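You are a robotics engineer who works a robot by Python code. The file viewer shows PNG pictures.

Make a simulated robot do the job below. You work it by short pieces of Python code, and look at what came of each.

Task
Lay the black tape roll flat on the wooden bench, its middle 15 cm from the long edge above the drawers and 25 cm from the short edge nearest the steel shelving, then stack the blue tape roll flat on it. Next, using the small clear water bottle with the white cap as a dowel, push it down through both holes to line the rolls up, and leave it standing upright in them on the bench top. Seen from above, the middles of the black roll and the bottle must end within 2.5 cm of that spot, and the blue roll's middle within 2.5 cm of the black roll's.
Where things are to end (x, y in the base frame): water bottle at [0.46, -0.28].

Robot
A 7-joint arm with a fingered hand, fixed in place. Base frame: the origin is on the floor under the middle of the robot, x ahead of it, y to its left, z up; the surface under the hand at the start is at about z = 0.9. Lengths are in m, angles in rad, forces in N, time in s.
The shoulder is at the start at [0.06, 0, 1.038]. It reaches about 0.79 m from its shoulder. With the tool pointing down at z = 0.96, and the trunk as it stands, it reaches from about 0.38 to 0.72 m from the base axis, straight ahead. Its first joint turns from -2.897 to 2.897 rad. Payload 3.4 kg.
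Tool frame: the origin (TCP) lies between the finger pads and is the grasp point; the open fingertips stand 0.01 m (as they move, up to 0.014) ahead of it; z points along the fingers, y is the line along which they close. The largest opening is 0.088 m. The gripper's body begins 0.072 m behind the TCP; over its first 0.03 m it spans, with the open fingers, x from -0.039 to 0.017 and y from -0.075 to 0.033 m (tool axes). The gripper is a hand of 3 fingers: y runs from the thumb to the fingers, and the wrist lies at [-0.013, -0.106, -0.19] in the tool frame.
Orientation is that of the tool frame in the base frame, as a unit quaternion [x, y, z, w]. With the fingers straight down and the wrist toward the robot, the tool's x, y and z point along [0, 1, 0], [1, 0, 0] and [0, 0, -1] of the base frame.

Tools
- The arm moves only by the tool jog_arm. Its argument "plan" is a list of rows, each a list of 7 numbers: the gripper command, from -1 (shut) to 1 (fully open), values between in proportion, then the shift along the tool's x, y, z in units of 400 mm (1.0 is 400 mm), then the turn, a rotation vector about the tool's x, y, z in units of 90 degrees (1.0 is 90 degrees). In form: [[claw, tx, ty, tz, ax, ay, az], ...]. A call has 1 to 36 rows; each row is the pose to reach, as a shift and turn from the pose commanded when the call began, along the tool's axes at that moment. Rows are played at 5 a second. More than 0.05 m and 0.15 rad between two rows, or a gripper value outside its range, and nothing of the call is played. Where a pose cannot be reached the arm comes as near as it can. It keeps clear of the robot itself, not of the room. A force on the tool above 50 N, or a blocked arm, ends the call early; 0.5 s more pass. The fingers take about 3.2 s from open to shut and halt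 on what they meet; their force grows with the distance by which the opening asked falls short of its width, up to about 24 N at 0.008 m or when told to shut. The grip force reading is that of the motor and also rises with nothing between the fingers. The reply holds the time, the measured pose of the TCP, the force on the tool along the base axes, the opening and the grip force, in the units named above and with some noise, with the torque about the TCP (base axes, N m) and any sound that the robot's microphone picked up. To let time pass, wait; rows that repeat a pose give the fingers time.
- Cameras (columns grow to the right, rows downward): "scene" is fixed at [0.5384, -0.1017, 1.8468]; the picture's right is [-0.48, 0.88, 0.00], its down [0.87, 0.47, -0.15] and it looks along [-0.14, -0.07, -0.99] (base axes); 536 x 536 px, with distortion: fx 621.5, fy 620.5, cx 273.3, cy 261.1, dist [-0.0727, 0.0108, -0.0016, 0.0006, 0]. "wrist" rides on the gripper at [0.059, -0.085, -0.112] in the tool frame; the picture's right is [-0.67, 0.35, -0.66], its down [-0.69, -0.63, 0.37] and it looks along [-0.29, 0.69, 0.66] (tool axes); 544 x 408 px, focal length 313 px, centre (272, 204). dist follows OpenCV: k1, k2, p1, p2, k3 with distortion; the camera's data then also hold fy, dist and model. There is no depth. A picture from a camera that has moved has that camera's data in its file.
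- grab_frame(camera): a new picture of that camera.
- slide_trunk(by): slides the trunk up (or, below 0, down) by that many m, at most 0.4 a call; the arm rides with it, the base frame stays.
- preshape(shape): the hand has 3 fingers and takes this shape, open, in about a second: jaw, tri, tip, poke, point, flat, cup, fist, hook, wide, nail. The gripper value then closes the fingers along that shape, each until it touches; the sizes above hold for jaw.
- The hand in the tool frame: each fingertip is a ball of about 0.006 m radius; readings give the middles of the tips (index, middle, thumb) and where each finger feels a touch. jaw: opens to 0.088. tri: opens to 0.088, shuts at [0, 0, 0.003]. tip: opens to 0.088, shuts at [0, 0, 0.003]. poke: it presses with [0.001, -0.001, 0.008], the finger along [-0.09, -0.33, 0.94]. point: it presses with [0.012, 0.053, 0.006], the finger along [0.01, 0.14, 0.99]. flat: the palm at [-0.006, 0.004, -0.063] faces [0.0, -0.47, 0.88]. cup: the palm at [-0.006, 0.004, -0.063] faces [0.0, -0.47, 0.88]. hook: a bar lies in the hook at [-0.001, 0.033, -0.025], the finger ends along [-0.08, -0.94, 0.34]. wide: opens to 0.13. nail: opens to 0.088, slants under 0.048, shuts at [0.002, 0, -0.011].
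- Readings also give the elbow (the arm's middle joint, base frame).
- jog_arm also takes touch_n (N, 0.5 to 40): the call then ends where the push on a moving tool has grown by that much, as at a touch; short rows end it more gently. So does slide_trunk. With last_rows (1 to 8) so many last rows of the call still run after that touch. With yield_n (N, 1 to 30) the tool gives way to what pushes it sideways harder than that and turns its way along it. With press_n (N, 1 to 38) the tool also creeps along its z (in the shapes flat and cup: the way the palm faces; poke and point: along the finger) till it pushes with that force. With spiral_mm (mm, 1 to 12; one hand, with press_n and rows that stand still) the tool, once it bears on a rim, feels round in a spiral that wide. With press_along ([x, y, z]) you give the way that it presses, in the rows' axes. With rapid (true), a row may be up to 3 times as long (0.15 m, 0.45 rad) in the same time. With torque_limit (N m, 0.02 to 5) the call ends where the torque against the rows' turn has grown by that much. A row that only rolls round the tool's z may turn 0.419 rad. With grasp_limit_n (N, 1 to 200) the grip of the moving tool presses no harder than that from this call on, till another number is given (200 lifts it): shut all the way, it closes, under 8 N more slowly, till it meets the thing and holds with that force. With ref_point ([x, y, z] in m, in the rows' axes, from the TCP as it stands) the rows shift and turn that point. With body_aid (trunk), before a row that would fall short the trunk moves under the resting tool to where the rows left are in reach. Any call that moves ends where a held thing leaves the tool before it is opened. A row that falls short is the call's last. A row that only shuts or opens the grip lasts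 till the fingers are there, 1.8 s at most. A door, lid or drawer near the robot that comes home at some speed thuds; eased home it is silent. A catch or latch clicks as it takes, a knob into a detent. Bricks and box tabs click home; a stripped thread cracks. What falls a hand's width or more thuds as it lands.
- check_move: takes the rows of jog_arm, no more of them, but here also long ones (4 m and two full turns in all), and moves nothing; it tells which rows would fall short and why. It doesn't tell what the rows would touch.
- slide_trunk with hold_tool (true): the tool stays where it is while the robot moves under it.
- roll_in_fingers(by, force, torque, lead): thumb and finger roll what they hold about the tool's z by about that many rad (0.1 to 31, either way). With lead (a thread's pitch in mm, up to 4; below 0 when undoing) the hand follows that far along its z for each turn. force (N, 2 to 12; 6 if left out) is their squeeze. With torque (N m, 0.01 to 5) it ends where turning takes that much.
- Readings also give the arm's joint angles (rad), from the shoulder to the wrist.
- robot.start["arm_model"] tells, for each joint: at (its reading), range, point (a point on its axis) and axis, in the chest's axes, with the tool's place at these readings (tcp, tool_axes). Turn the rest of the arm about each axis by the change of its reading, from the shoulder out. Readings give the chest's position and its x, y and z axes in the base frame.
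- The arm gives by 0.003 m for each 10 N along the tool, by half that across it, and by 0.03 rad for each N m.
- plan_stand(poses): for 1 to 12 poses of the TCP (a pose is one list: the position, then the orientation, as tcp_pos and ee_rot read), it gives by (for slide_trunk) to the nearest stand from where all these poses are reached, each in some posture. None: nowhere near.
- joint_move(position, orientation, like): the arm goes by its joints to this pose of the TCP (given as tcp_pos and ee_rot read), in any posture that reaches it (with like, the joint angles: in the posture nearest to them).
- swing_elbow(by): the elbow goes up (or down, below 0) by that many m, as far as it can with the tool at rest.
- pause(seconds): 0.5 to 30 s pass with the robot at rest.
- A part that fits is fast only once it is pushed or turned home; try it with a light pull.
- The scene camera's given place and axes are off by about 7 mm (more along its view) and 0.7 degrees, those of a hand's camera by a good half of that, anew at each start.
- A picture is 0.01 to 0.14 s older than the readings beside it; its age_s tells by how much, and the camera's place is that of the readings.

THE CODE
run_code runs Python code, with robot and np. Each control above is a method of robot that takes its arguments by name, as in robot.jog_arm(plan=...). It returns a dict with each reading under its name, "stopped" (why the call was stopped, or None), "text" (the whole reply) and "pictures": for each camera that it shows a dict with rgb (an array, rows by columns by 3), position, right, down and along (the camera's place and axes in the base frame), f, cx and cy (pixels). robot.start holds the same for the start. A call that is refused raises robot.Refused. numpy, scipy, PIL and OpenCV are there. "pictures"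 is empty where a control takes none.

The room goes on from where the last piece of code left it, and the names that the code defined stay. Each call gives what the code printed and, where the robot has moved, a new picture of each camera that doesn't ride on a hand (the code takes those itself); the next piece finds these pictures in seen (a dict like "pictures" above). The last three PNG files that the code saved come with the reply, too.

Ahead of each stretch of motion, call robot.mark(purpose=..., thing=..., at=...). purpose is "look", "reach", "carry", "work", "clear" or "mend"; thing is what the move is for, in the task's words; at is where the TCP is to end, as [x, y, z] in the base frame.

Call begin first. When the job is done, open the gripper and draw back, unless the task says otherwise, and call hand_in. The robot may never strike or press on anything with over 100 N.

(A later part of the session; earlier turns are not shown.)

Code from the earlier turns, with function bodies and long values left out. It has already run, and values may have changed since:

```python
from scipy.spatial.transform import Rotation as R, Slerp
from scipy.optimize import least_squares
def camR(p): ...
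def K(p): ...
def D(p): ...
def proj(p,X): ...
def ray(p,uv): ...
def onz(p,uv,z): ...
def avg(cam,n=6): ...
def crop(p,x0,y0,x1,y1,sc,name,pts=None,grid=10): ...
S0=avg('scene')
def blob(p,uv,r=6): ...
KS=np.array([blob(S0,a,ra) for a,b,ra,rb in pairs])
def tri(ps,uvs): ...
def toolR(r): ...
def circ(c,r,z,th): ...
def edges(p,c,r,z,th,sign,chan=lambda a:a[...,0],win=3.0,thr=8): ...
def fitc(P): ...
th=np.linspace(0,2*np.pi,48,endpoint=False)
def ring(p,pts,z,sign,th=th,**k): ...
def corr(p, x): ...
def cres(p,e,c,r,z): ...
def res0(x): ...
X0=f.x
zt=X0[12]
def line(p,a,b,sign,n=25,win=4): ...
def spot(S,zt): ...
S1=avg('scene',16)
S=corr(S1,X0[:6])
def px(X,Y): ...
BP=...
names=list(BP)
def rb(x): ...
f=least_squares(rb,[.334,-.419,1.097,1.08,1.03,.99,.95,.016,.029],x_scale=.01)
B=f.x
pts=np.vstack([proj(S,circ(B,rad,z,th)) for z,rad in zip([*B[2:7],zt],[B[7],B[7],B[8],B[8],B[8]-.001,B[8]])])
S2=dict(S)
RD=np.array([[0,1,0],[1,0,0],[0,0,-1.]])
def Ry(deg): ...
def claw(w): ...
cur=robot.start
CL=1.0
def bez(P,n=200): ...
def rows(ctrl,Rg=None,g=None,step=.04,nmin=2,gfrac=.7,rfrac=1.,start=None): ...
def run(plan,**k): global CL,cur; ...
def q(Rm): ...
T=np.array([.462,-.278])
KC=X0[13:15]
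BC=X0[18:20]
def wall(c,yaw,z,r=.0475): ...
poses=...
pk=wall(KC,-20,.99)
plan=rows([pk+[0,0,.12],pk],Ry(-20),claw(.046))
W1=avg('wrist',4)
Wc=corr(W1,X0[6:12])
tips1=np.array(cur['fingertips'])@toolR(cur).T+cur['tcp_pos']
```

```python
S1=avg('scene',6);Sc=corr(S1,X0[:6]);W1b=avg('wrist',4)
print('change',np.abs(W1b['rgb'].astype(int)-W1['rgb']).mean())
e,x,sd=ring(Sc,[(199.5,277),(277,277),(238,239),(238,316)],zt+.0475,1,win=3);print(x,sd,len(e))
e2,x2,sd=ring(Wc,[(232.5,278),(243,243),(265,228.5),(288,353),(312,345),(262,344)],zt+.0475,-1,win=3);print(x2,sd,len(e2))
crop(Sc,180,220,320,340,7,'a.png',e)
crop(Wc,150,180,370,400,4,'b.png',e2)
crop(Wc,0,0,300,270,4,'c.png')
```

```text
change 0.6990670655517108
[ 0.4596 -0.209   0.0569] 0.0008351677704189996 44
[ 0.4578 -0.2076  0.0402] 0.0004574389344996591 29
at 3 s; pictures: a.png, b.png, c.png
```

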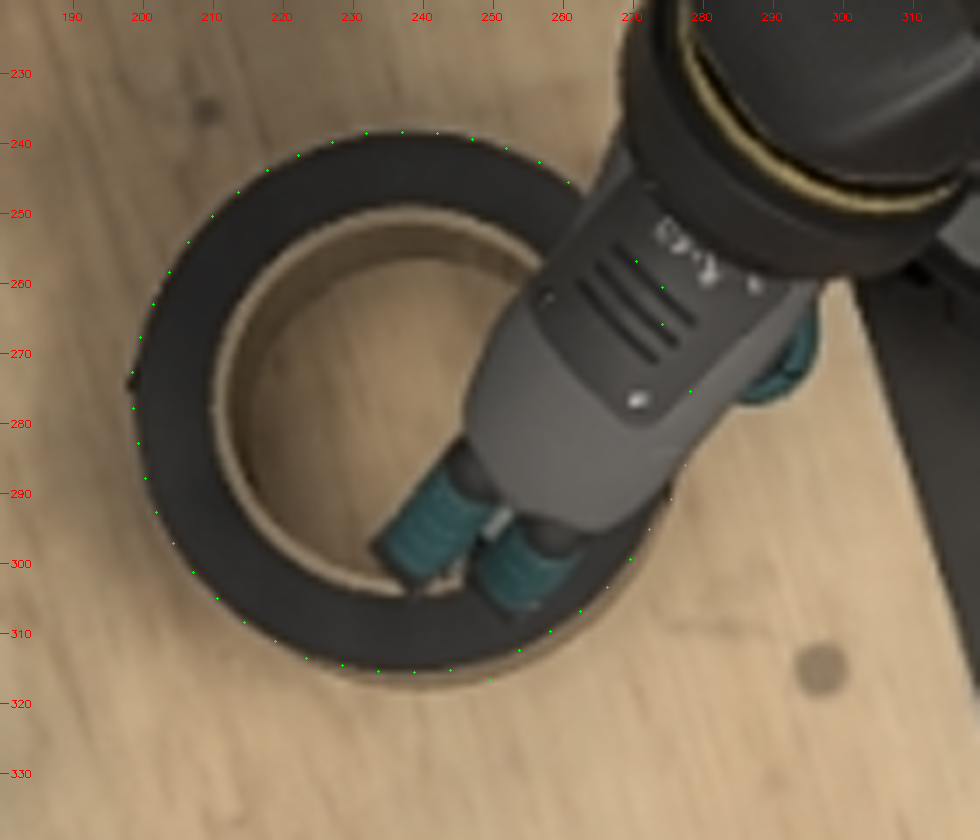

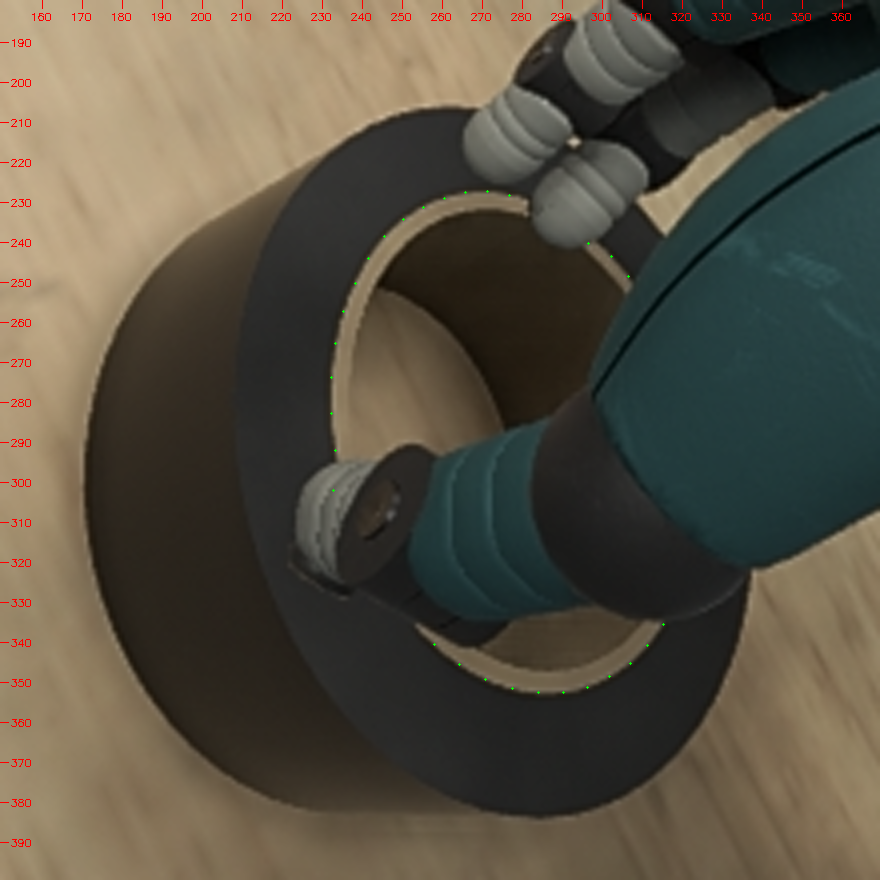

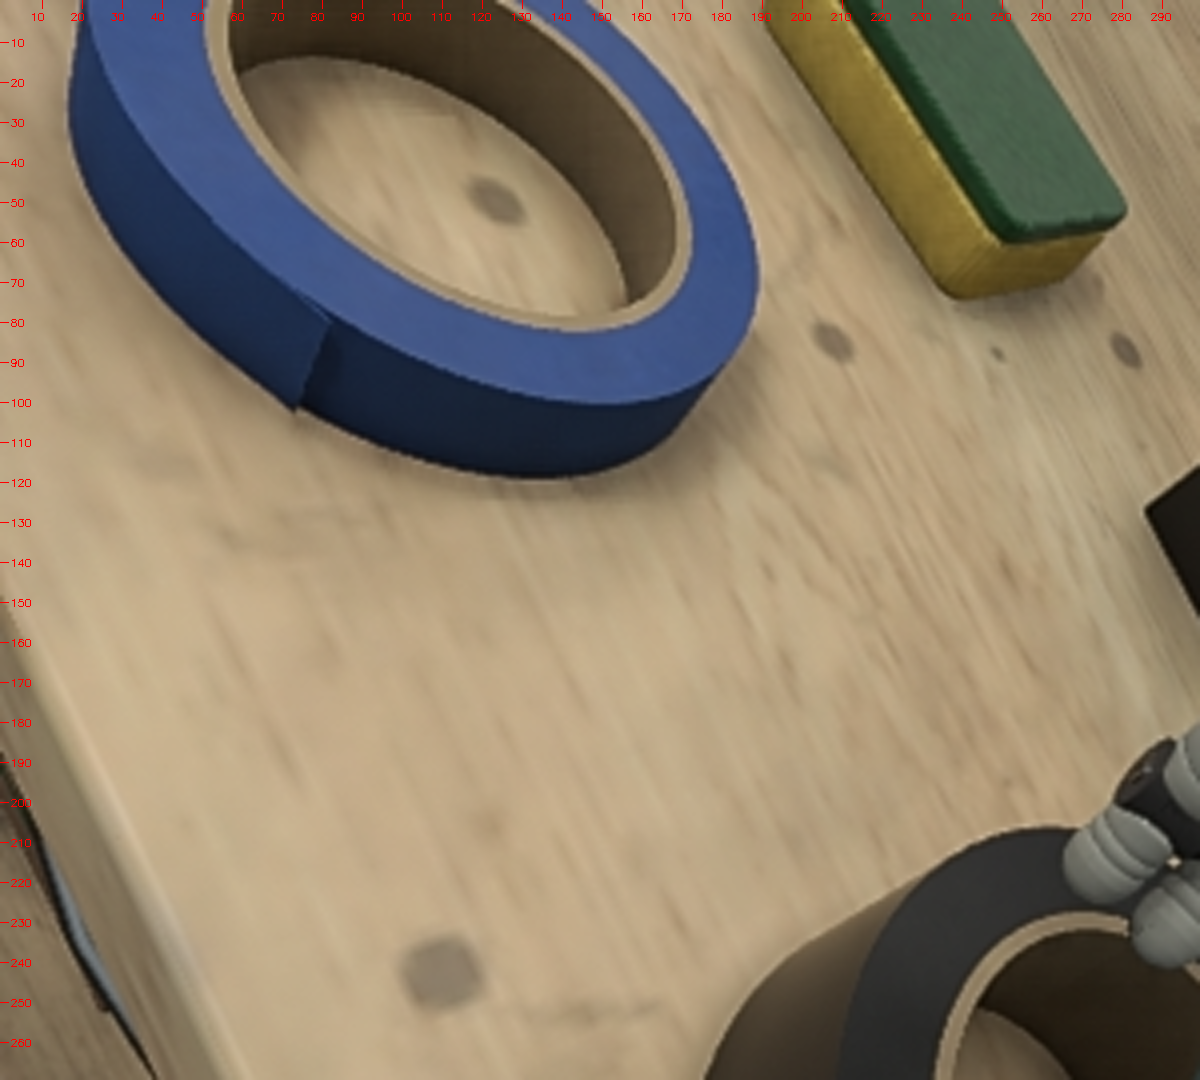

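```python
K1={0:blob(W1,(110,242),14),1:blob(W1,(123.5,49.5),11),2:blob(W1,(208,85),9),5:blob(W1,(281,87),8),7:blob(W1,(249,88),4)}
eb,xb,sd=ring(Wc,[(51,8),(70,46),(110,75),(145,82),(172.5,60),(155,20)],zt+.024,-1,win=3);print(xb,sd,len(eb))
keep=np.abs(cres(Wc,e2,x2,x2[2],zt+.0475))<.0004;ek=e2[keep]
es,xs,sd=ring(Sc,[(209.7,277),(237,249),(237,304.6),(218,257),(218,297)],zt+.0475,-1,win=2);es=es[np.abs(cres(Sc,es,xs,xs[2],zt+.0475))<.0004];print(xs,len(es))
def res1(x):
    S=corr(S0,x[:6]);W=corr(W1,x[6:12]+x[25:31]);zt=x[12];k=x[13:18];b=x[18:23]
    r=[res0(x[:23]),x[25:28]/.0005,x[28:31]/.0015,(proj(W,onz(S,KS[list(K1)],zt))-np.array(list(K1.values()))).ravel()/.6,
       cres(W,eb,b,b[3],zt+b[4])/.0006,cres(W,ek,x[23:25],k[3],zt+k[4])/.0006,cres(S,es,x[23:25],k[3],zt+k[4])/.0006,
       (proj(W,tips1[:2])-np.array([(275.5,215.3),(292.3,231.5)])).ravel()/1.5]
    return np.concatenate(r)
f=least_squares(res1,np.r_[X0,.459,-.208,np.zeros(6)],x_scale=.01);X1=f.x;sd=np.sqrt(np.diag(np.linalg.inv(f.jac.T@f.jac)))
print(X1,sd,f.cost,sep='\n')
zt=X1[12];KC=X1[23:25];BC=X1[18:20];S=corr(S0,X1[:6])
A,b=spot(S,zt);print('spot',np.linalg.solve(A,b+[.15,.25]))
pk=wall(KC,-25,zt+.024)
plan=rows([[pk[0],pk[1],.995],[pk[0],pk[1],.985],[pk[0],pk[1],.965],pk],Ry(-25),step=.022)
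for r_ in plan: print(np.array(cur['tcp_pos'])+toolR(cur)@np.array(r_[1:4])*.4-pk)
print(robot.check_move(plan=plan)['text'])
```

```text
[ 0.6008 -0.0529  0.0403] 0.00012757427243299845 34
[ 0.4595 -0.2091  0.0406] 31
[-0.0018  0.0021 -0.0006  0.0067 -0.0027  0.0021 -0.0003  0.0024 -0.0023  0.002  -0.0033  0.003   0.9003  0.4933 -0.1763  0.0572  0.0409  0.0481
  0.6033 -0.0511  0.0557  0.041   0.0247  0.4585 -0.2087  0.0002 -0.0003  0.      0.0023  0.0008  0.0002]
[0.0028 0.0028 0.0025 0.0031 0.0032 0.0032 0.0006 0.0007 0.0017 0.0023 0.0015 0.0026 0.0014 0.001  0.0009 0.0002 0.0001 0.0004 0.0012 0.0011 0.0002
 0.0001 0.0003 0.0009 0.001  0.0004 0.0004 0.0005 0.0011 0.0012 0.001 ]
33.87960437370761
spot [ 0.4623 -0.2758]
[0.0287 0.0245 0.0657]
[0.0178 0.0152 0.0664]
[0.0042 0.0036 0.06  ]
[0.0003 0.0003 0.0396]
[0.     0.     0.0199]
[0.     0.     0.0056]
[0. 0. 0.]
every row is in reach
fingertips at the last pose, as now bent (base frame): [[0.446, -0.196, 0.921], [0.44, -0.209, 0.921], [0.39, -0.176, 0.921]]
at 3 s; pictures: scene
```

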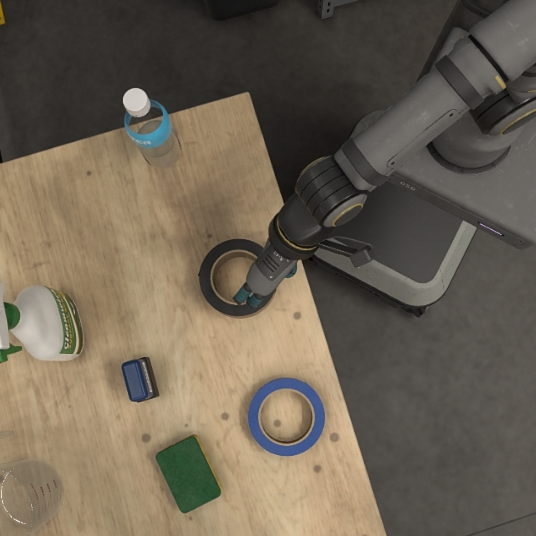

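```python
T=np.array([.4612,-.2778])
robot.mark(purpose='reach',thing='black tape roll',at=pk.tolist())
run(rows([[pk[0],pk[1],.99],[pk[0],pk[1],.963]],Ry(-25),step=.025))
run(rows([pk],Ry(-25),step=.02),touch_n=6)
W2=avg('wrist',3);Wc=corr(W2,X1[6:12])
crop(Wc,0,0,544,408,2,'a.png',np.vstack([proj(Wc,circ(KC,r,z,th)) for r,z in ((.057,zt+.048),(.041,zt+.048),(.057,zt))]),grid=20)
```

```text
t: 3.9
tcp_pos: [0.4171, -0.19, 0.963]
ee_rot: [0.845, 0.535, 0.0, 0.0]
ft_force: [-0.2, -0.5, 0.9]
ft_torque: [-0.02, 0.01, 0.02]
gripper_width: 0.0455
gripper_force: 0.1
shape: jaw
fingertips: [[0.0044, 0.0287, 0.0027], [-0.0085, 0.0296, 0.003], [0.0001, -0.03, 0.0033]]
joint angles: [0.628, -0.042, 0.08, 2.211, 0.204, 0.335, -0.276]
elbow: [0.0773, -0.0109, 1.297]
joints allow a turn about the tool's z of: [0.0, 0.0]
trunk travel left (down, up): [-0.511, 0.079]
chest position: [-0.0002, 0.0009, 1.0373]
chest axes: [[1.0, 0.0, 0.0005], [0.0, 1.0, -0.0003], [-0.0005, 0.0003, 1.0]]
--
t: 5.9
tcp_pos: [0.416, -0.1847, 0.9233]
ee_rot: [0.842, 0.539, 0.001, 0.0]
ft_force: [-1.0, 0.0, -0.3]
ft_torque: [0.03, -0.04, 0.01]
gripper_width: 0.0455
gripper_force: 0.0
shape: jaw
fingertips: [[0.0044, 0.0287, 0.0027], [-0.0085, 0.0296, 0.003], [0.0001, -0.03, 0.0033]]
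joint angles: [0.623, 0.037, 0.087, 2.269, 0.304, 0.201, -0.382]
elbow: [0.0968, -0.0213, 1.2928]
joints allow a turn about the tool's z of: [0.0, 0.0]
trunk travel left (down, up): [-0.511, 0.079]
chest position: [-0.0001, 0.0009, 1.0373]
chest axes: [[1.0, 0.0, 0.0005], [0.0, 1.0, -0.0003], [-0.0005, 0.0003, 1.0]]
--
at 6 s; pictures: scene, a.png
```

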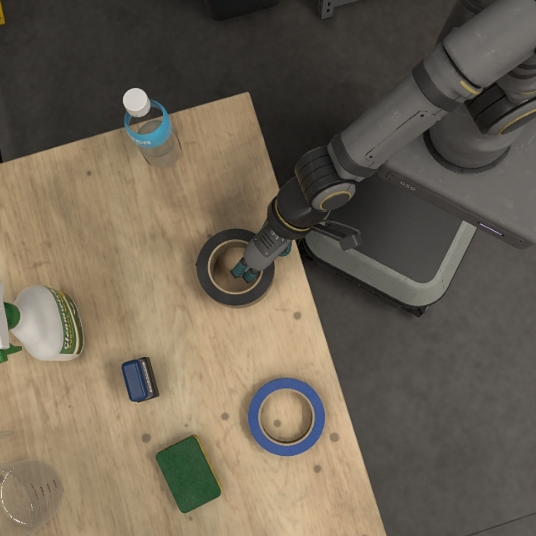

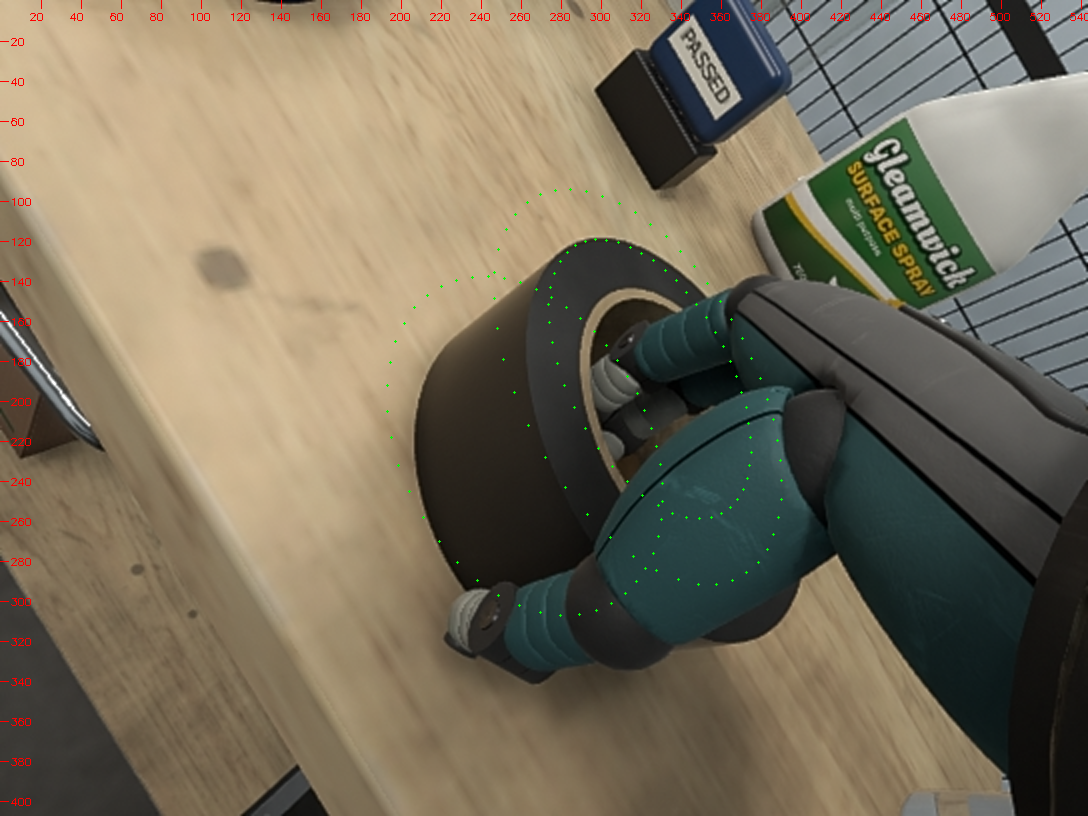

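```python
def meas_k(Wc,Sc,c,z=None,r=.041):
    z=z or zt+.048;o=[]
    for p,win in ((Wc,5),(Sc,2)):
        x=np.r_[c[:2],r]
        for w_ in (win,2):
            e=edges(p,x,r,z,np.linspace(0,2*np.pi,90),-1,win=w_,thr=15);P=onz(p,e,z)
            f=least_squares(lambda a:np.hypot(P[:,0]-a[0],P[:,1]-a[1])-r,x[:2],loss='cauchy',f_scale=5e-4);x=np.r_[f.x,r]
        o.append(x[:2]);print(x[:2],len(e),np.median(np.abs(f.fun)))
    return o
Sc=corr(avg('scene',3),X1[:6]);c0=onz(Sc,(235,266.3),zt+.048)[0]
meas_k(Wc,Sc,c0)
cur=robot.pause(seconds=.7);print(cur['text'])
Wc=corr(avg('wrist',3),X1[6:12]);Sc=corr(avg('scene',3),X1[:6])
o=meas_k(Wc,Sc,c0)
print('centre in tool',toolR(cur).T@(np.r_[o[0],.924]-cur['tcp_pos']))
crop(Sc,180,210,320,330,7,'a.png',proj(Sc,circ(o[1],.041,zt+.048,th)))
crop(Wc,180,100,420,350,4,'b.png',proj(Wc,circ(o[0],.041,zt+.048,th)))
```

```text
[ 0.4467 -0.2189] 35 6.196653966215881e-05
[ 0.4467 -0.2194] 81 0.0001489715607705111
t: 6.6
tcp_pos: [0.4159, -0.1847, 0.9234]
ee_rot: [0.842, 0.539, 0.001, 0.0]
ft_force: [0.5, 0.6, 0.4]
mean force: [0.05, -0.06, -0.18]
ft_torque: [-0.05, 0.0, 0.02]
gripper_width: 0.0455
gripper_force: 0.0
shape: jaw
fingertips: [[0.0044, 0.0287, 0.0027], [-0.0085, 0.0296, 0.003], [0.0001, -0.03, 0.0033]]
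joint angles: [0.623, 0.037, 0.087, 2.269, 0.304, 0.201, -0.382]
elbow: [0.0968, -0.0213, 1.2928]
trunk travel left (down, up): [-0.511, 0.079]
chest position: [-0.0001, 0.0009, 1.0373]
chest axes: [[1.0, 0.0, 0.0005], [0.0, 1.0, -0.0003], [-0.0005, 0.0003, 1.0]]
[ 0.4467 -0.2189] 35 7.665905726689931e-05
[ 0.4467 -0.2194] 81 0.00015476350321202287
centre in tool [-0.0182  0.0423 -0.0006]
at 7 s; pictures: scene, a.png, b.png
```

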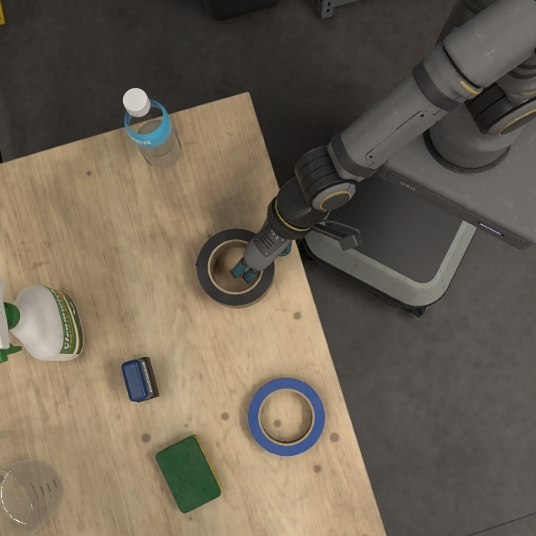

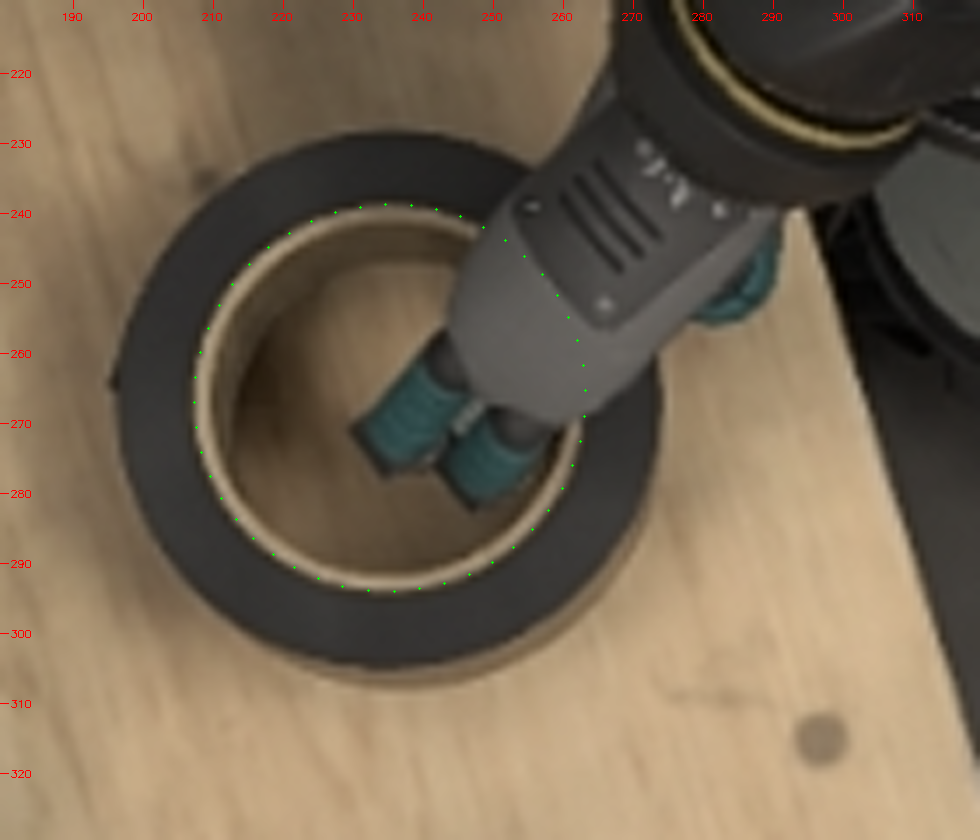

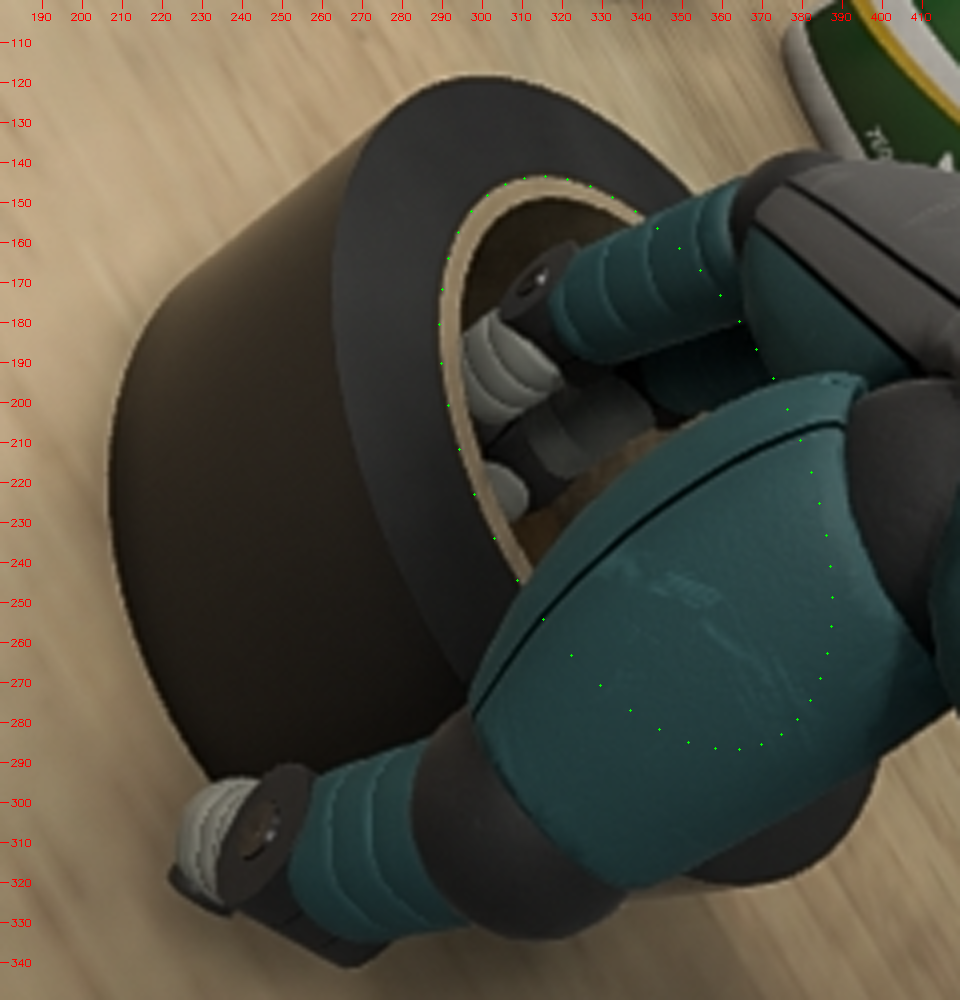

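```python
KC=np.array([.4467,-.219]);pk=wall(KC,-28,.9235)+.001*Ry(-28)[:,0]
robot.mark(purpose='reach',thing='black tape roll',at=pk.tolist())
plan=rows([pk],Ry(-28),claw(.034),nmin=3,gfrac=1)
plan+= [[-1.]+plan[-1][1:]]
run(plan)
Wc=corr(avg('wrist',3),X1[6:12]);Sc=corr(avg('scene',3),X1[:6])
o=meas_k(Wc,Sc,KC)
print('centre in tool',toolR(cur).T@(np.r_[o[0],.924]-cur['tcp_pos']))
crop(Wc,150,80,420,350,4,'b.png',proj(Wc,circ(o[0],.041,zt+.048,th)))
```

```text
t: 9.4
tcp_pos: [0.4052, -0.1959, 0.9245]
ee_rot: [0.857, 0.515, 0.001, 0.001]
ft_force: [0.3, 1.9, 0.0]
ft_torque: [-0.02, -0.01, 0.06]
gripper_width: 0.0112
gripper_force: 24.2
shape: jaw
fingertips: [[0.0014, 0.0105, 0.0032], [-0.0094, 0.0115, 0.0021], [-0.0012, -0.0134, 0.0017]]
touch: [[0.0018, 0.0071, 0.0036], [-0.0087, 0.0081, 0.0034], [-0.0011, -0.0099, 0.0018]]
joint angles: [0.634, 0.023, 0.061, 2.286, 0.26, 0.194, -0.323]
elbow: [0.0924, -0.0235, 1.2973]
joints allow a turn about the tool's z of: [0.0, 0.0]
trunk travel left (down, up): [-0.511, 0.079]
chest position: [-0.0001, 0.001, 1.0373]
chest axes: [[1.0, 0.0, 0.0005], [0.0, 1.0, -0.0004], [-0.0005, 0.0004, 1.0]]
--
[ 0.4457 -0.2222] 49 0.00011198326378947243
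[ 0.4452 -0.2213] 75 0.00016178411089148859
centre in tool [-0.0042  0.0481  0.0006]
at 9 s; pictures: scene, b.png
```

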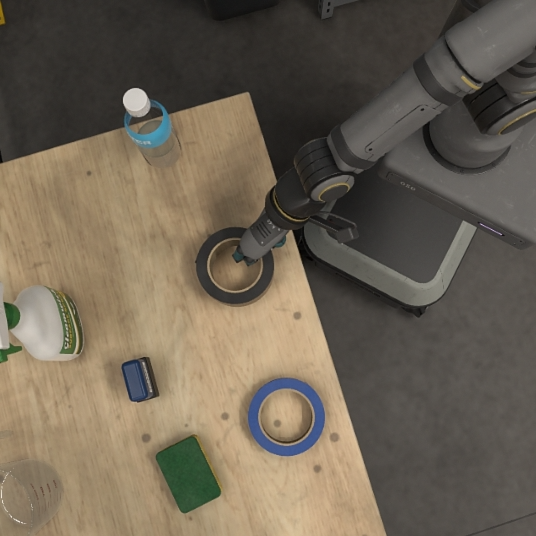

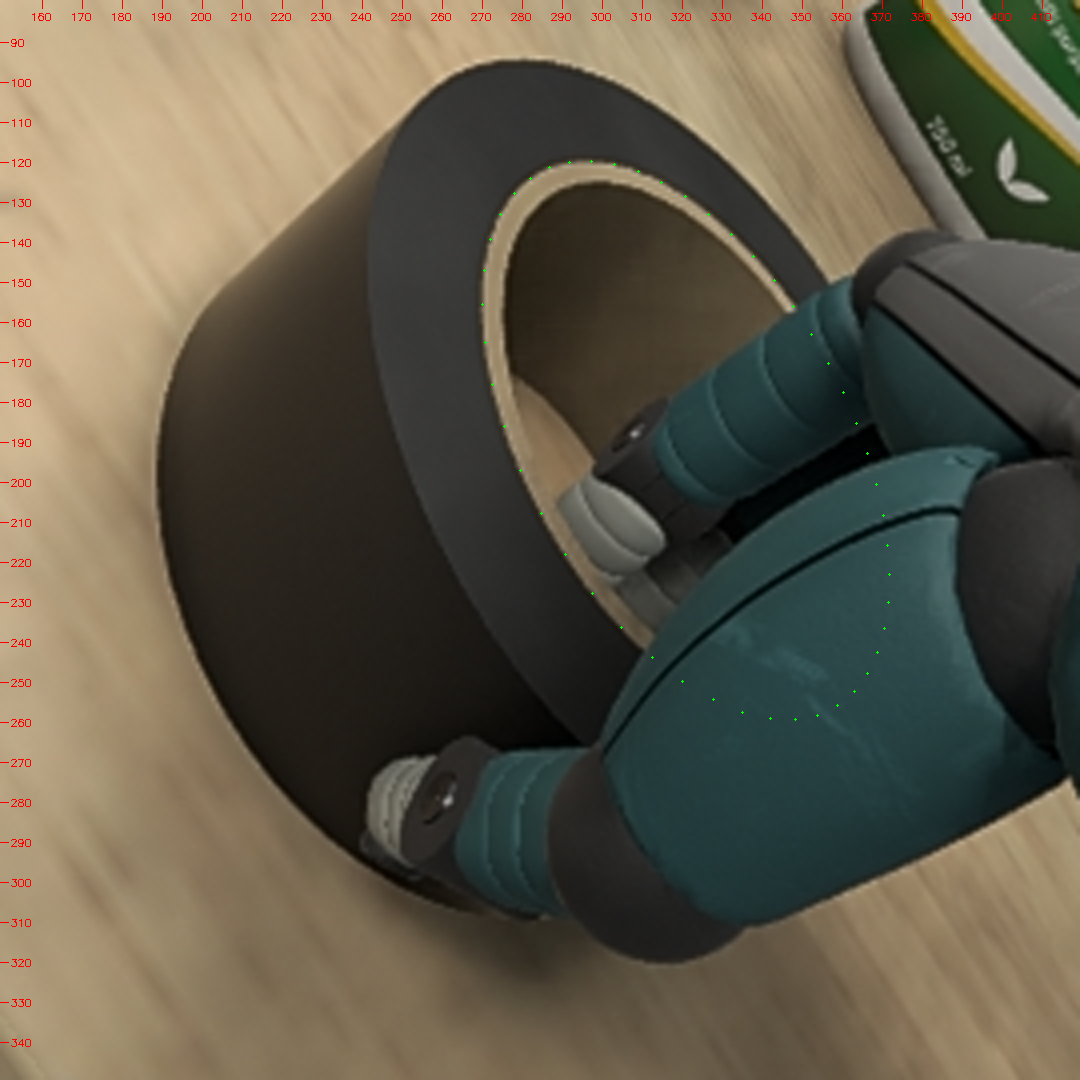

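```python
off=np.array([-.004,.048,0]);Rg=Ry(-32);pt=np.r_[T,.9245]-Rg@off
robot.mark(purpose='carry',thing='black tape roll',at=pt.tolist())
p0=np.array(cur['tcp_pos'])
run(rows([p0+[0,0,.035],pt+[0,0,.04],pt+[0,0,.02]],Rg,step=.018))
Wc=corr(avg('wrist',3),X1[6:12]);Sc=corr(avg('scene',3),X1[:6])
o=meas_k(Wc,Sc,T,z=cur['tcp_pos'][2]+.0238)
crop(Wc,0,0,544,408,2,'b.png',proj(Wc,circ(o[0],.041,cur['tcp_pos'][2]+.0238,th)),grid=20)
```

```text
t: 11.2
tcp_pos: [0.4195, -0.2519, 0.9417]
ee_rot: [0.875, 0.485, -0.003, 0.002]
ft_force: [0.9, -0.5, -2.5]
ft_torque: [0.04, 0.09, 0.0]
gripper_width: 0.0105
gripper_force: 23.6
shape: jaw
fingertips: [[0.0038, 0.0108, 0.0042], [-0.01, 0.0118, 0.0038], [-0.0003, -0.0133, 0.0015]]
touch: [[0.0029, 0.0081, 0.0035], [-0.0104, 0.0084, 0.0029], [0.0002, -0.0079, 0.0023]]
joint angles: [0.668, 0.122, 0.009, 2.093, 0.197, 0.29, -0.272]
elbow: [0.1115, -0.039, 1.2899]
joints allow a turn about the tool's z of: [0.0, 0.0]
trunk travel left (down, up): [-0.511, 0.079]
chest position: [-0.0, 0.0007, 1.0373]
chest axes: [[1.0, 0.0, 0.0003], [0.0, 1.0, -0.0001], [-0.0003, 0.0001, 1.0]]
--
[ 0.4608 -0.2812] 23 0.0001835338571036238
[ 0.4593 -0.2808] 69 0.00019801926651772522
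at 11 s; pictures: scene, b.png
```

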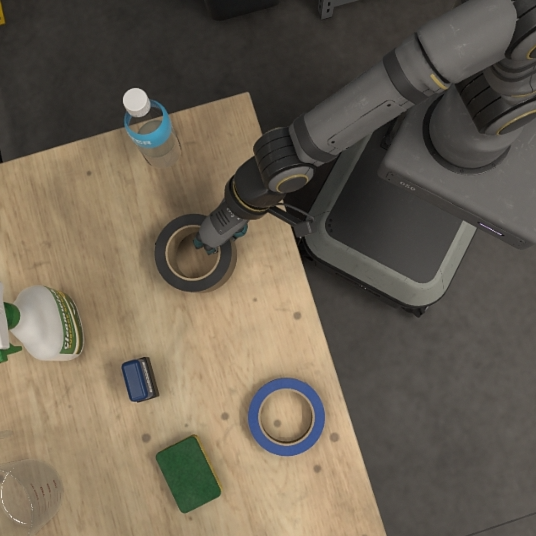

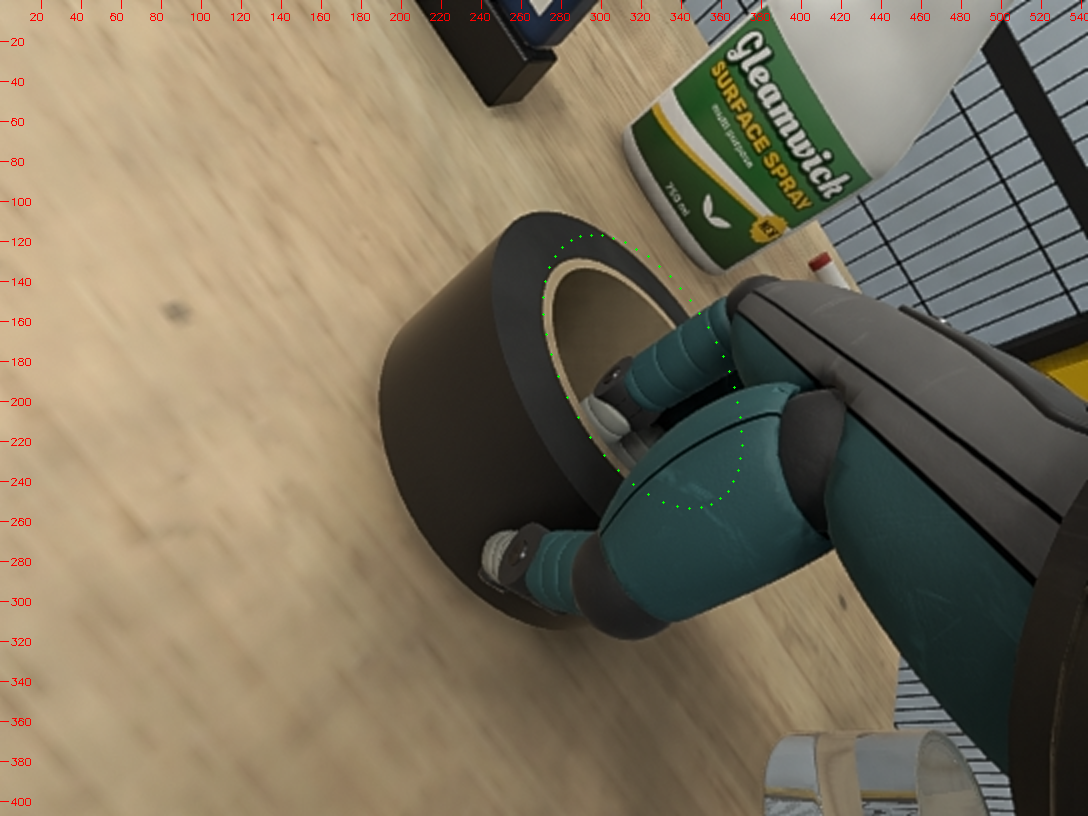

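```python
run(rows([[.4202,-.2512,.9228]],None,nmin=5),touch_n=8)
Wc=corr(avg('wrist',3),X1[6:12]);Sc=corr(avg('scene',3),X1[:6]);W3=Wc
o=meas_k(Wc,Sc,T)
crop(Wc,0,0,544,408,2,'b.png',np.vstack([proj(Wc,circ(o[0],.041,zt+.048,th)),proj(Wc,circ(o[0],.0572,zt,th)),proj(Wc,circ([.335,-.417],.029,zt,th))]),grid=20)
e,x,sd=ring(Sc,proj(Sc,circ(BC,.041,zt+.024,th)),zt+.024,-1,win=2);print('blue',x,sd)
```

```text
t: 12.9
tcp_pos: [0.4229, -0.2499, 0.9233]
ee_rot: [0.875, 0.484, 0.0, 0.001]
ft_force: [0.5, 0.0, 0.0]
ft_torque: [-0.06, -0.07, -0.02]
gripper_width: 0.0106
gripper_force: 23.7
shape: jaw
fingertips: [[0.0027, 0.0108, 0.0026], [-0.0109, 0.0126, 0.0028], [-0.0014, -0.0144, 0.0022]]
touch: [[0.0032, 0.0069, 0.0028], [-0.0105, 0.0082, 0.0029], [-0.0012, -0.0104, 0.0021]]
joint angles: [0.679, 0.166, 0.026, 2.108, 0.23, 0.23, -0.302]
elbow: [0.1204, -0.0459, 1.2862]
joints allow a turn about the tool's z of: [0.0, 0.0]
trunk travel left (down, up): [-0.511, 0.079]
chest position: [-0.0, 0.0007, 1.0373]
chest axes: [[1.0, 0.0, 0.0004], [0.0, 1.0, -0.0001], [-0.0004, 0.0001, 1.0]]
--
[ 0.4595 -0.28  ] 49 0.00018537718172669665
[ 0.4596 -0.2789] 77 0.0001459353996417917
blue [ 0.6034 -0.051   0.0411] 0.00015653496158278497
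at 13 s; pictures: scene, b.png
```

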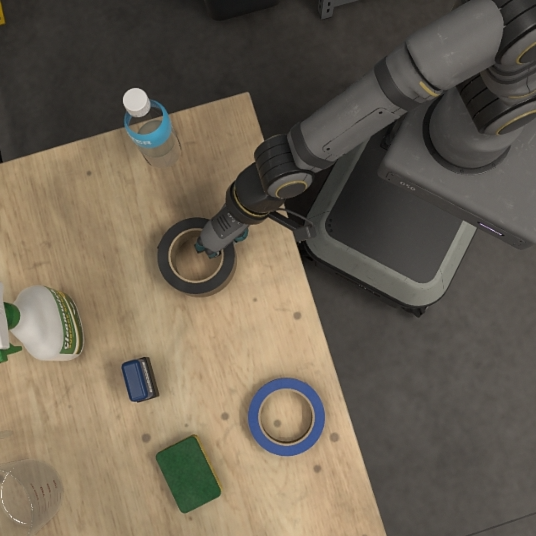

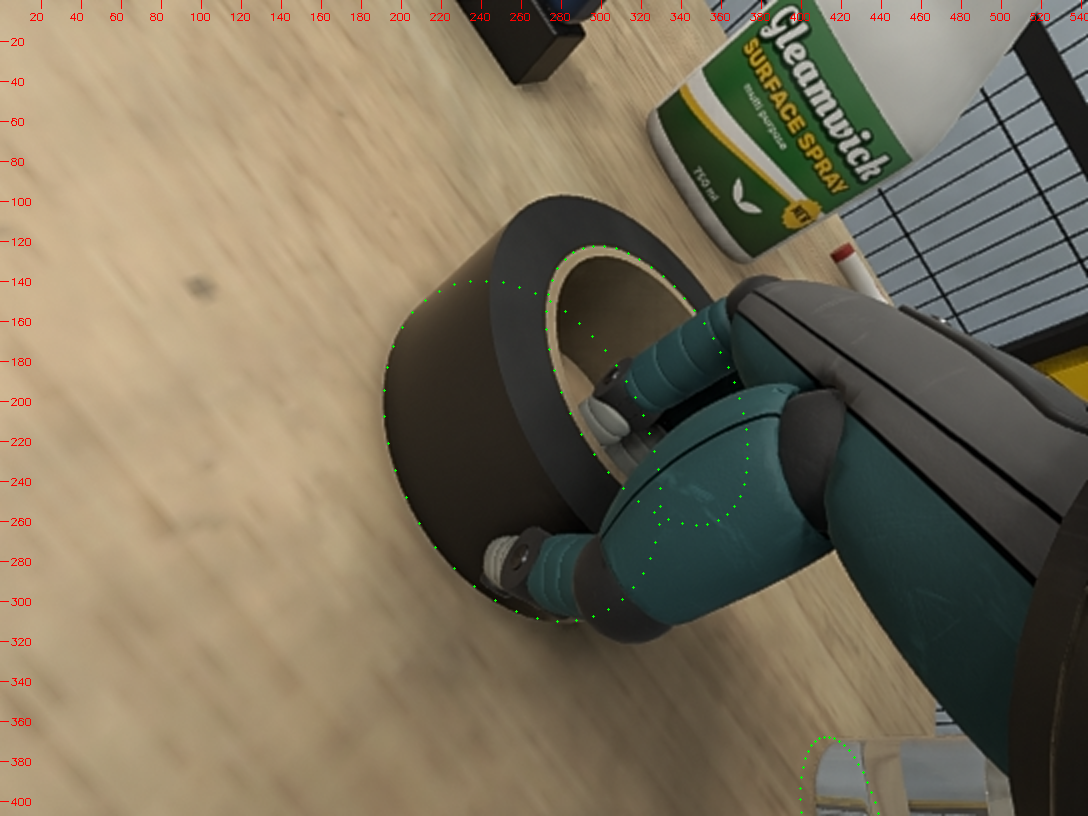

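```python
print('tab',np.degrees(np.arctan2(*(onz(corr(W1,X1[6:12]+X1[25:31]),(74,102),zt)[0,:2]-BC)[::-1])))
p0=np.array(cur['tcp_pos']);YB=-22
pb=wall(BC,YB,zt+.0145,r=.0465)+.002*Ry(YB)[:,0];ph=pb+[0,0,.033]
robot.mark(purpose='clear',thing='black tape roll',at=(p0+[0,0,.05]).tolist())
run([[claw(.044),0,0,0,0,0,0]])
p0=np.array(cur['tcp_pos'])
plan=rows([p0+[0,0,.05],p0+[0,0,.085],p0+[0,0,.1],ph+[0,0,.08],ph+[0,0,.05],ph],Ry(YB),step=.044)
for r_ in plan: print(toolR(cur)@np.array(r_[1:4])*.4)
ck=robot.check_move(plan=plan)['text'];print(ck)
if 'every row' in ck and cur['gripper_width']>.04:
    robot.mark(purpose='reach',thing='blue tape roll',at=pb.tolist())
    run(plan)
    Wc=corr(avg('wrist',3),X1[6:12]);Sc=corr(avg('scene',3),X1[:6])
    o=meas_k(Wc,Sc,BC,z=zt+.0245)
    crop(Wc,0,0,544,408,2,'b.png',np.vstack([proj(Wc,circ(BC,.041,zt+.0245,th)),proj(Wc,circ(BC,.0557,zt,th))]),grid=20)
```

```text
tab 179.03934264132974
t: 14.5
tcp_pos: [0.4225, -0.2499, 0.9235]
ee_rot: [0.875, 0.483, -0.002, 0.001]
ft_force: [-0.4, -0.9, 0.0]
mean force: [-0.17, -0.17, -0.37]
ft_torque: [0.01, 0.02, 0.0]
gripper_width: 0.0427
gripper_force: 0.1
shape: jaw
fingertips: [[0.0047, 0.0276, 0.0044], [-0.0092, 0.0281, 0.0028], [0.0, -0.0285, 0.002]]
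joint angles: [0.679, 0.166, 0.026, 2.107, 0.229, 0.234, -0.302]
elbow: [0.1212, -0.0494, 1.2863]
joints allow a turn about the tool's z of: [0.0, 0.0]
trunk travel left (down, up): [-0.511, 0.079]
chest position: [-0.0001, 0.0008, 1.0373]
chest axes: [[1.0, 0.0, 0.0004], [0.0, 1.0, -0.0002], [-0.0004, 0.0002, 1.0]]
--
[0.     0.     0.0069]
[0.0001 0.0002 0.026 ]
[0.0032 0.0051 0.0541]
[0.0179 0.0282 0.0764]
[0.0392 0.0618 0.0859]
[0.0625 0.0984 0.089 ]
[0.0858 0.1351 0.0874]
[0.1075 0.1693 0.0815]
[0.1258 0.1981 0.0698]
[0.1365 0.2151 0.0498]
[0.1384 0.218  0.0312]
[0.1384 0.2181 0.0243]
every row is in reach
fingertips at the last pose, as now bent (base frame): [[0.589, -0.038, 0.946], [0.584, -0.051, 0.947], [0.535, -0.022, 0.948]]
t: 17.5
tcp_pos: [0.5622, -0.0312, 0.9516]
ee_rot: [0.83, 0.557, 0.0, 0.0]
ft_force: [0.0, -0.3, 0.0]
ft_torque: [-0.03, 0.03, 0.02]
gripper_width: 0.0427
gripper_force: 0.1
shape: jaw
fingertips: [[0.0047, 0.0276, 0.0044], [-0.0092, 0.0281, 0.0028], [0.0, -0.0285, 0.002]]
joint angles: [0.188, 0.333, 0.206, 1.792, -0.642, 0.49, 0.864]
elbow: [0.1756, -0.0156, 1.2723]
joints allow a turn about the tool's z of: [1.745, -2.269]
trunk travel left (down, up): [-0.511, 0.079]
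chest position: [0.0002, 0.0011, 1.0377]
chest axes: [[1.0, 0.0, 0.0002], [0.0, 1.0, -0.0005], [-0.0002, 0.0005, 1.0]]
--
[ 0.6037 -0.0504] 82 8.503099886436952e-05
[ 0.6034 -0.051 ] 83 0.00013066797360073573
at 17 s; pictures: scene, b.png
```

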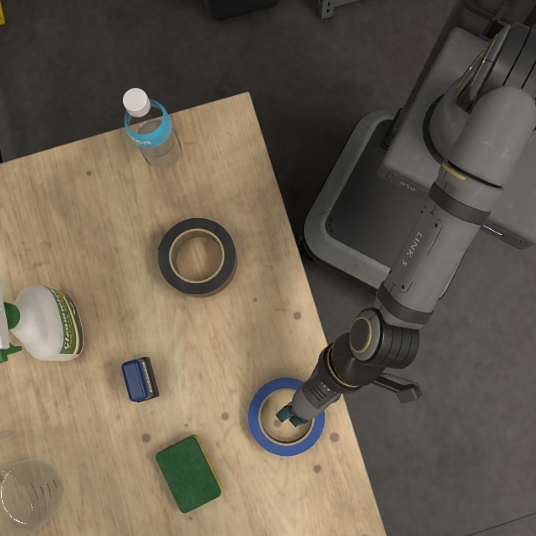

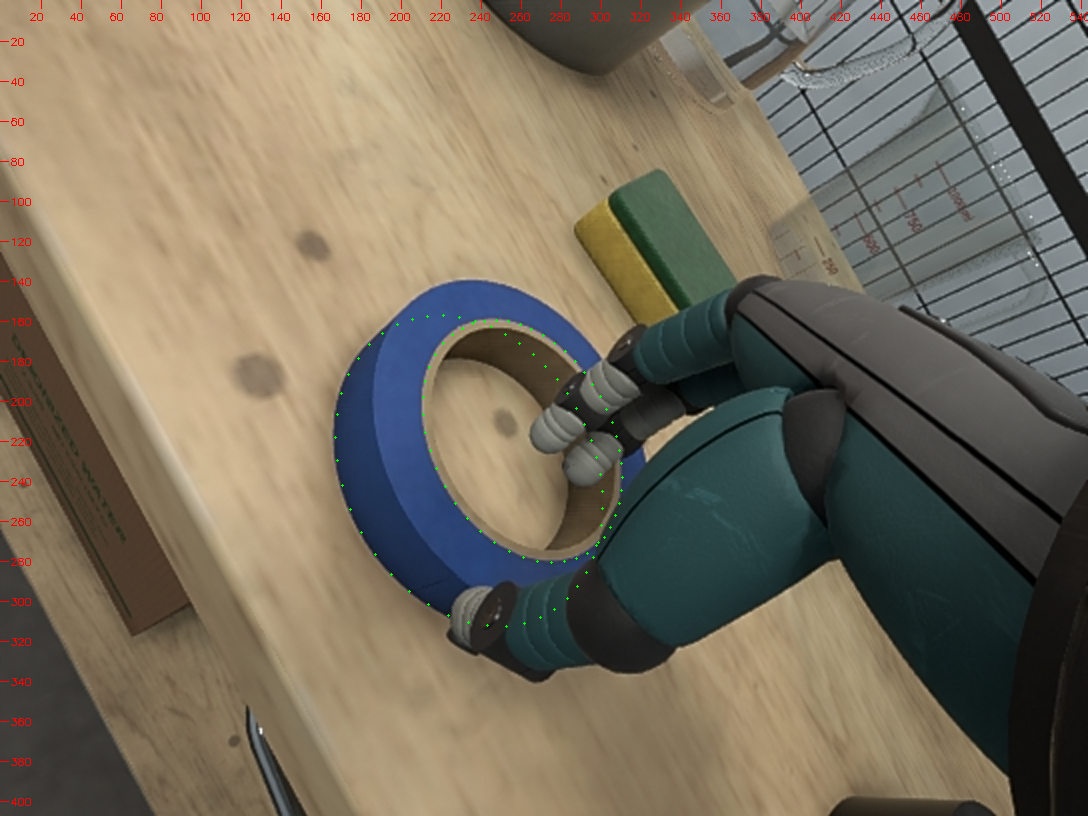

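```python
run(rows([pb+[.0005,.0003,.0008]],None,nmin=4),touch_n=6)
Wc=corr(avg('wrist',2),X1[6:12]);Sc=corr(avg('scene',2),X1[:6])
o=meas_k(Wc,Sc,BC,z=zt+.0245)
ct=toolR(cur).T@(np.r_[o[0],zt+.012]-cur['tcp_pos']);print(ct)
if cur['stopped'] is None and abs(ct[0]+.002)<.006 and abs(ct[1]-.047)<.005 and -.002<ct[2]<.006:
    run([[-1.,0,0,0,0,0,0]])
    Wc=corr(avg('wrist',3),X1[6:12]);Sc=corr(avg('scene',3),X1[:6])
    o=meas_k(Wc,Sc,BC,z=zt+.0245)
    ct=toolR(cur).T@(np.r_[o[0],zt+.012]-cur['tcp_pos']);print(ct)
e,x,sd=ring(Sc,proj(Sc,circ(T,.041,zt+.048,th)),zt+.048,-1,win=3);print('black',x,sd);KC=x[:2]
crop(Wc,130,80,420,350,4,'b.png')
```

```text
t: 19.4
tcp_pos: [0.5614, -0.0305, 0.9122]
ee_rot: [0.83, 0.558, 0.0, 0.0]
ft_force: [-0.4, 0.9, -0.6]
ft_torque: [-0.03, -0.01, 0.0]
gripper_width: 0.0427
gripper_force: 0.1
shape: jaw
fingertips: [[0.0047, 0.0276, 0.0044], [-0.0092, 0.0281, 0.0028], [0.0, -0.0285, 0.002]]
joint angles: [0.119, 0.396, 0.127, 1.834, -0.75, 0.396, 0.995]
elbow: [0.1949, -0.0082, 1.2624]
joints allow a turn about the tool's z of: [1.92, -2.269]
trunk travel left (down, up): [-0.511, 0.079]
chest position: [0.0004, 0.0001, 1.037]
chest axes: [[1.0, 0.0, 0.0001], [0.0, 1.0, -0.0005], [-0.0001, 0.0005, 1.0]]
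--
[ 0.6042 -0.0504] 53 0.00011433024660174179
[ 0.6034 -0.051 ] 83 0.00014263699659047835
[-0.0023  0.0472 -0.0001]
t: 21.6
tcp_pos: [0.5614, -0.0305, 0.9123]
ee_rot: [0.83, 0.558, 0.001, -0.001]
ft_force: [-0.2, -0.5, 0.2]
mean force: [0.1, 0.01, 0.06]
ft_torque: [-0.03, -0.05, 0.01]
gripper_width: 0.0069
gripper_force: 24.3
shape: jaw
fingertips: [[0.0058, 0.0074, 0.0039], [-0.0103, 0.0094, 0.0027], [-0.0008, -0.0156, 0.0021]]
touch: [[0.0059, 0.0043, 0.0042], [-0.0116, 0.0062, 0.003], [0.0002, -0.0114, 0.0019]]
joint angles: [0.119, 0.396, 0.126, 1.834, -0.75, 0.394, 0.995]
elbow: [0.1949, -0.0082, 1.2624]
joints allow a turn about the tool's z of: [1.92, -2.269]
trunk travel left (down, up): [-0.511, 0.079]
chest position: [0.0003, 0.0002, 1.037]
chest axes: [[1.0, 0.0, 0.0002], [0.0, 1.0, -0.0005], [-0.0002, 0.0005, 1.0]]
--
[ 0.603  -0.0475] 54 0.00014411888364852452
[ 0.6021 -0.048 ] 80 0.00013616178747122287
[0.     0.0449 0.    ]
black [ 0.4596 -0.2778  0.0408] 0.00014870585488691425
at 22 s; pictures: scene, b.png
```

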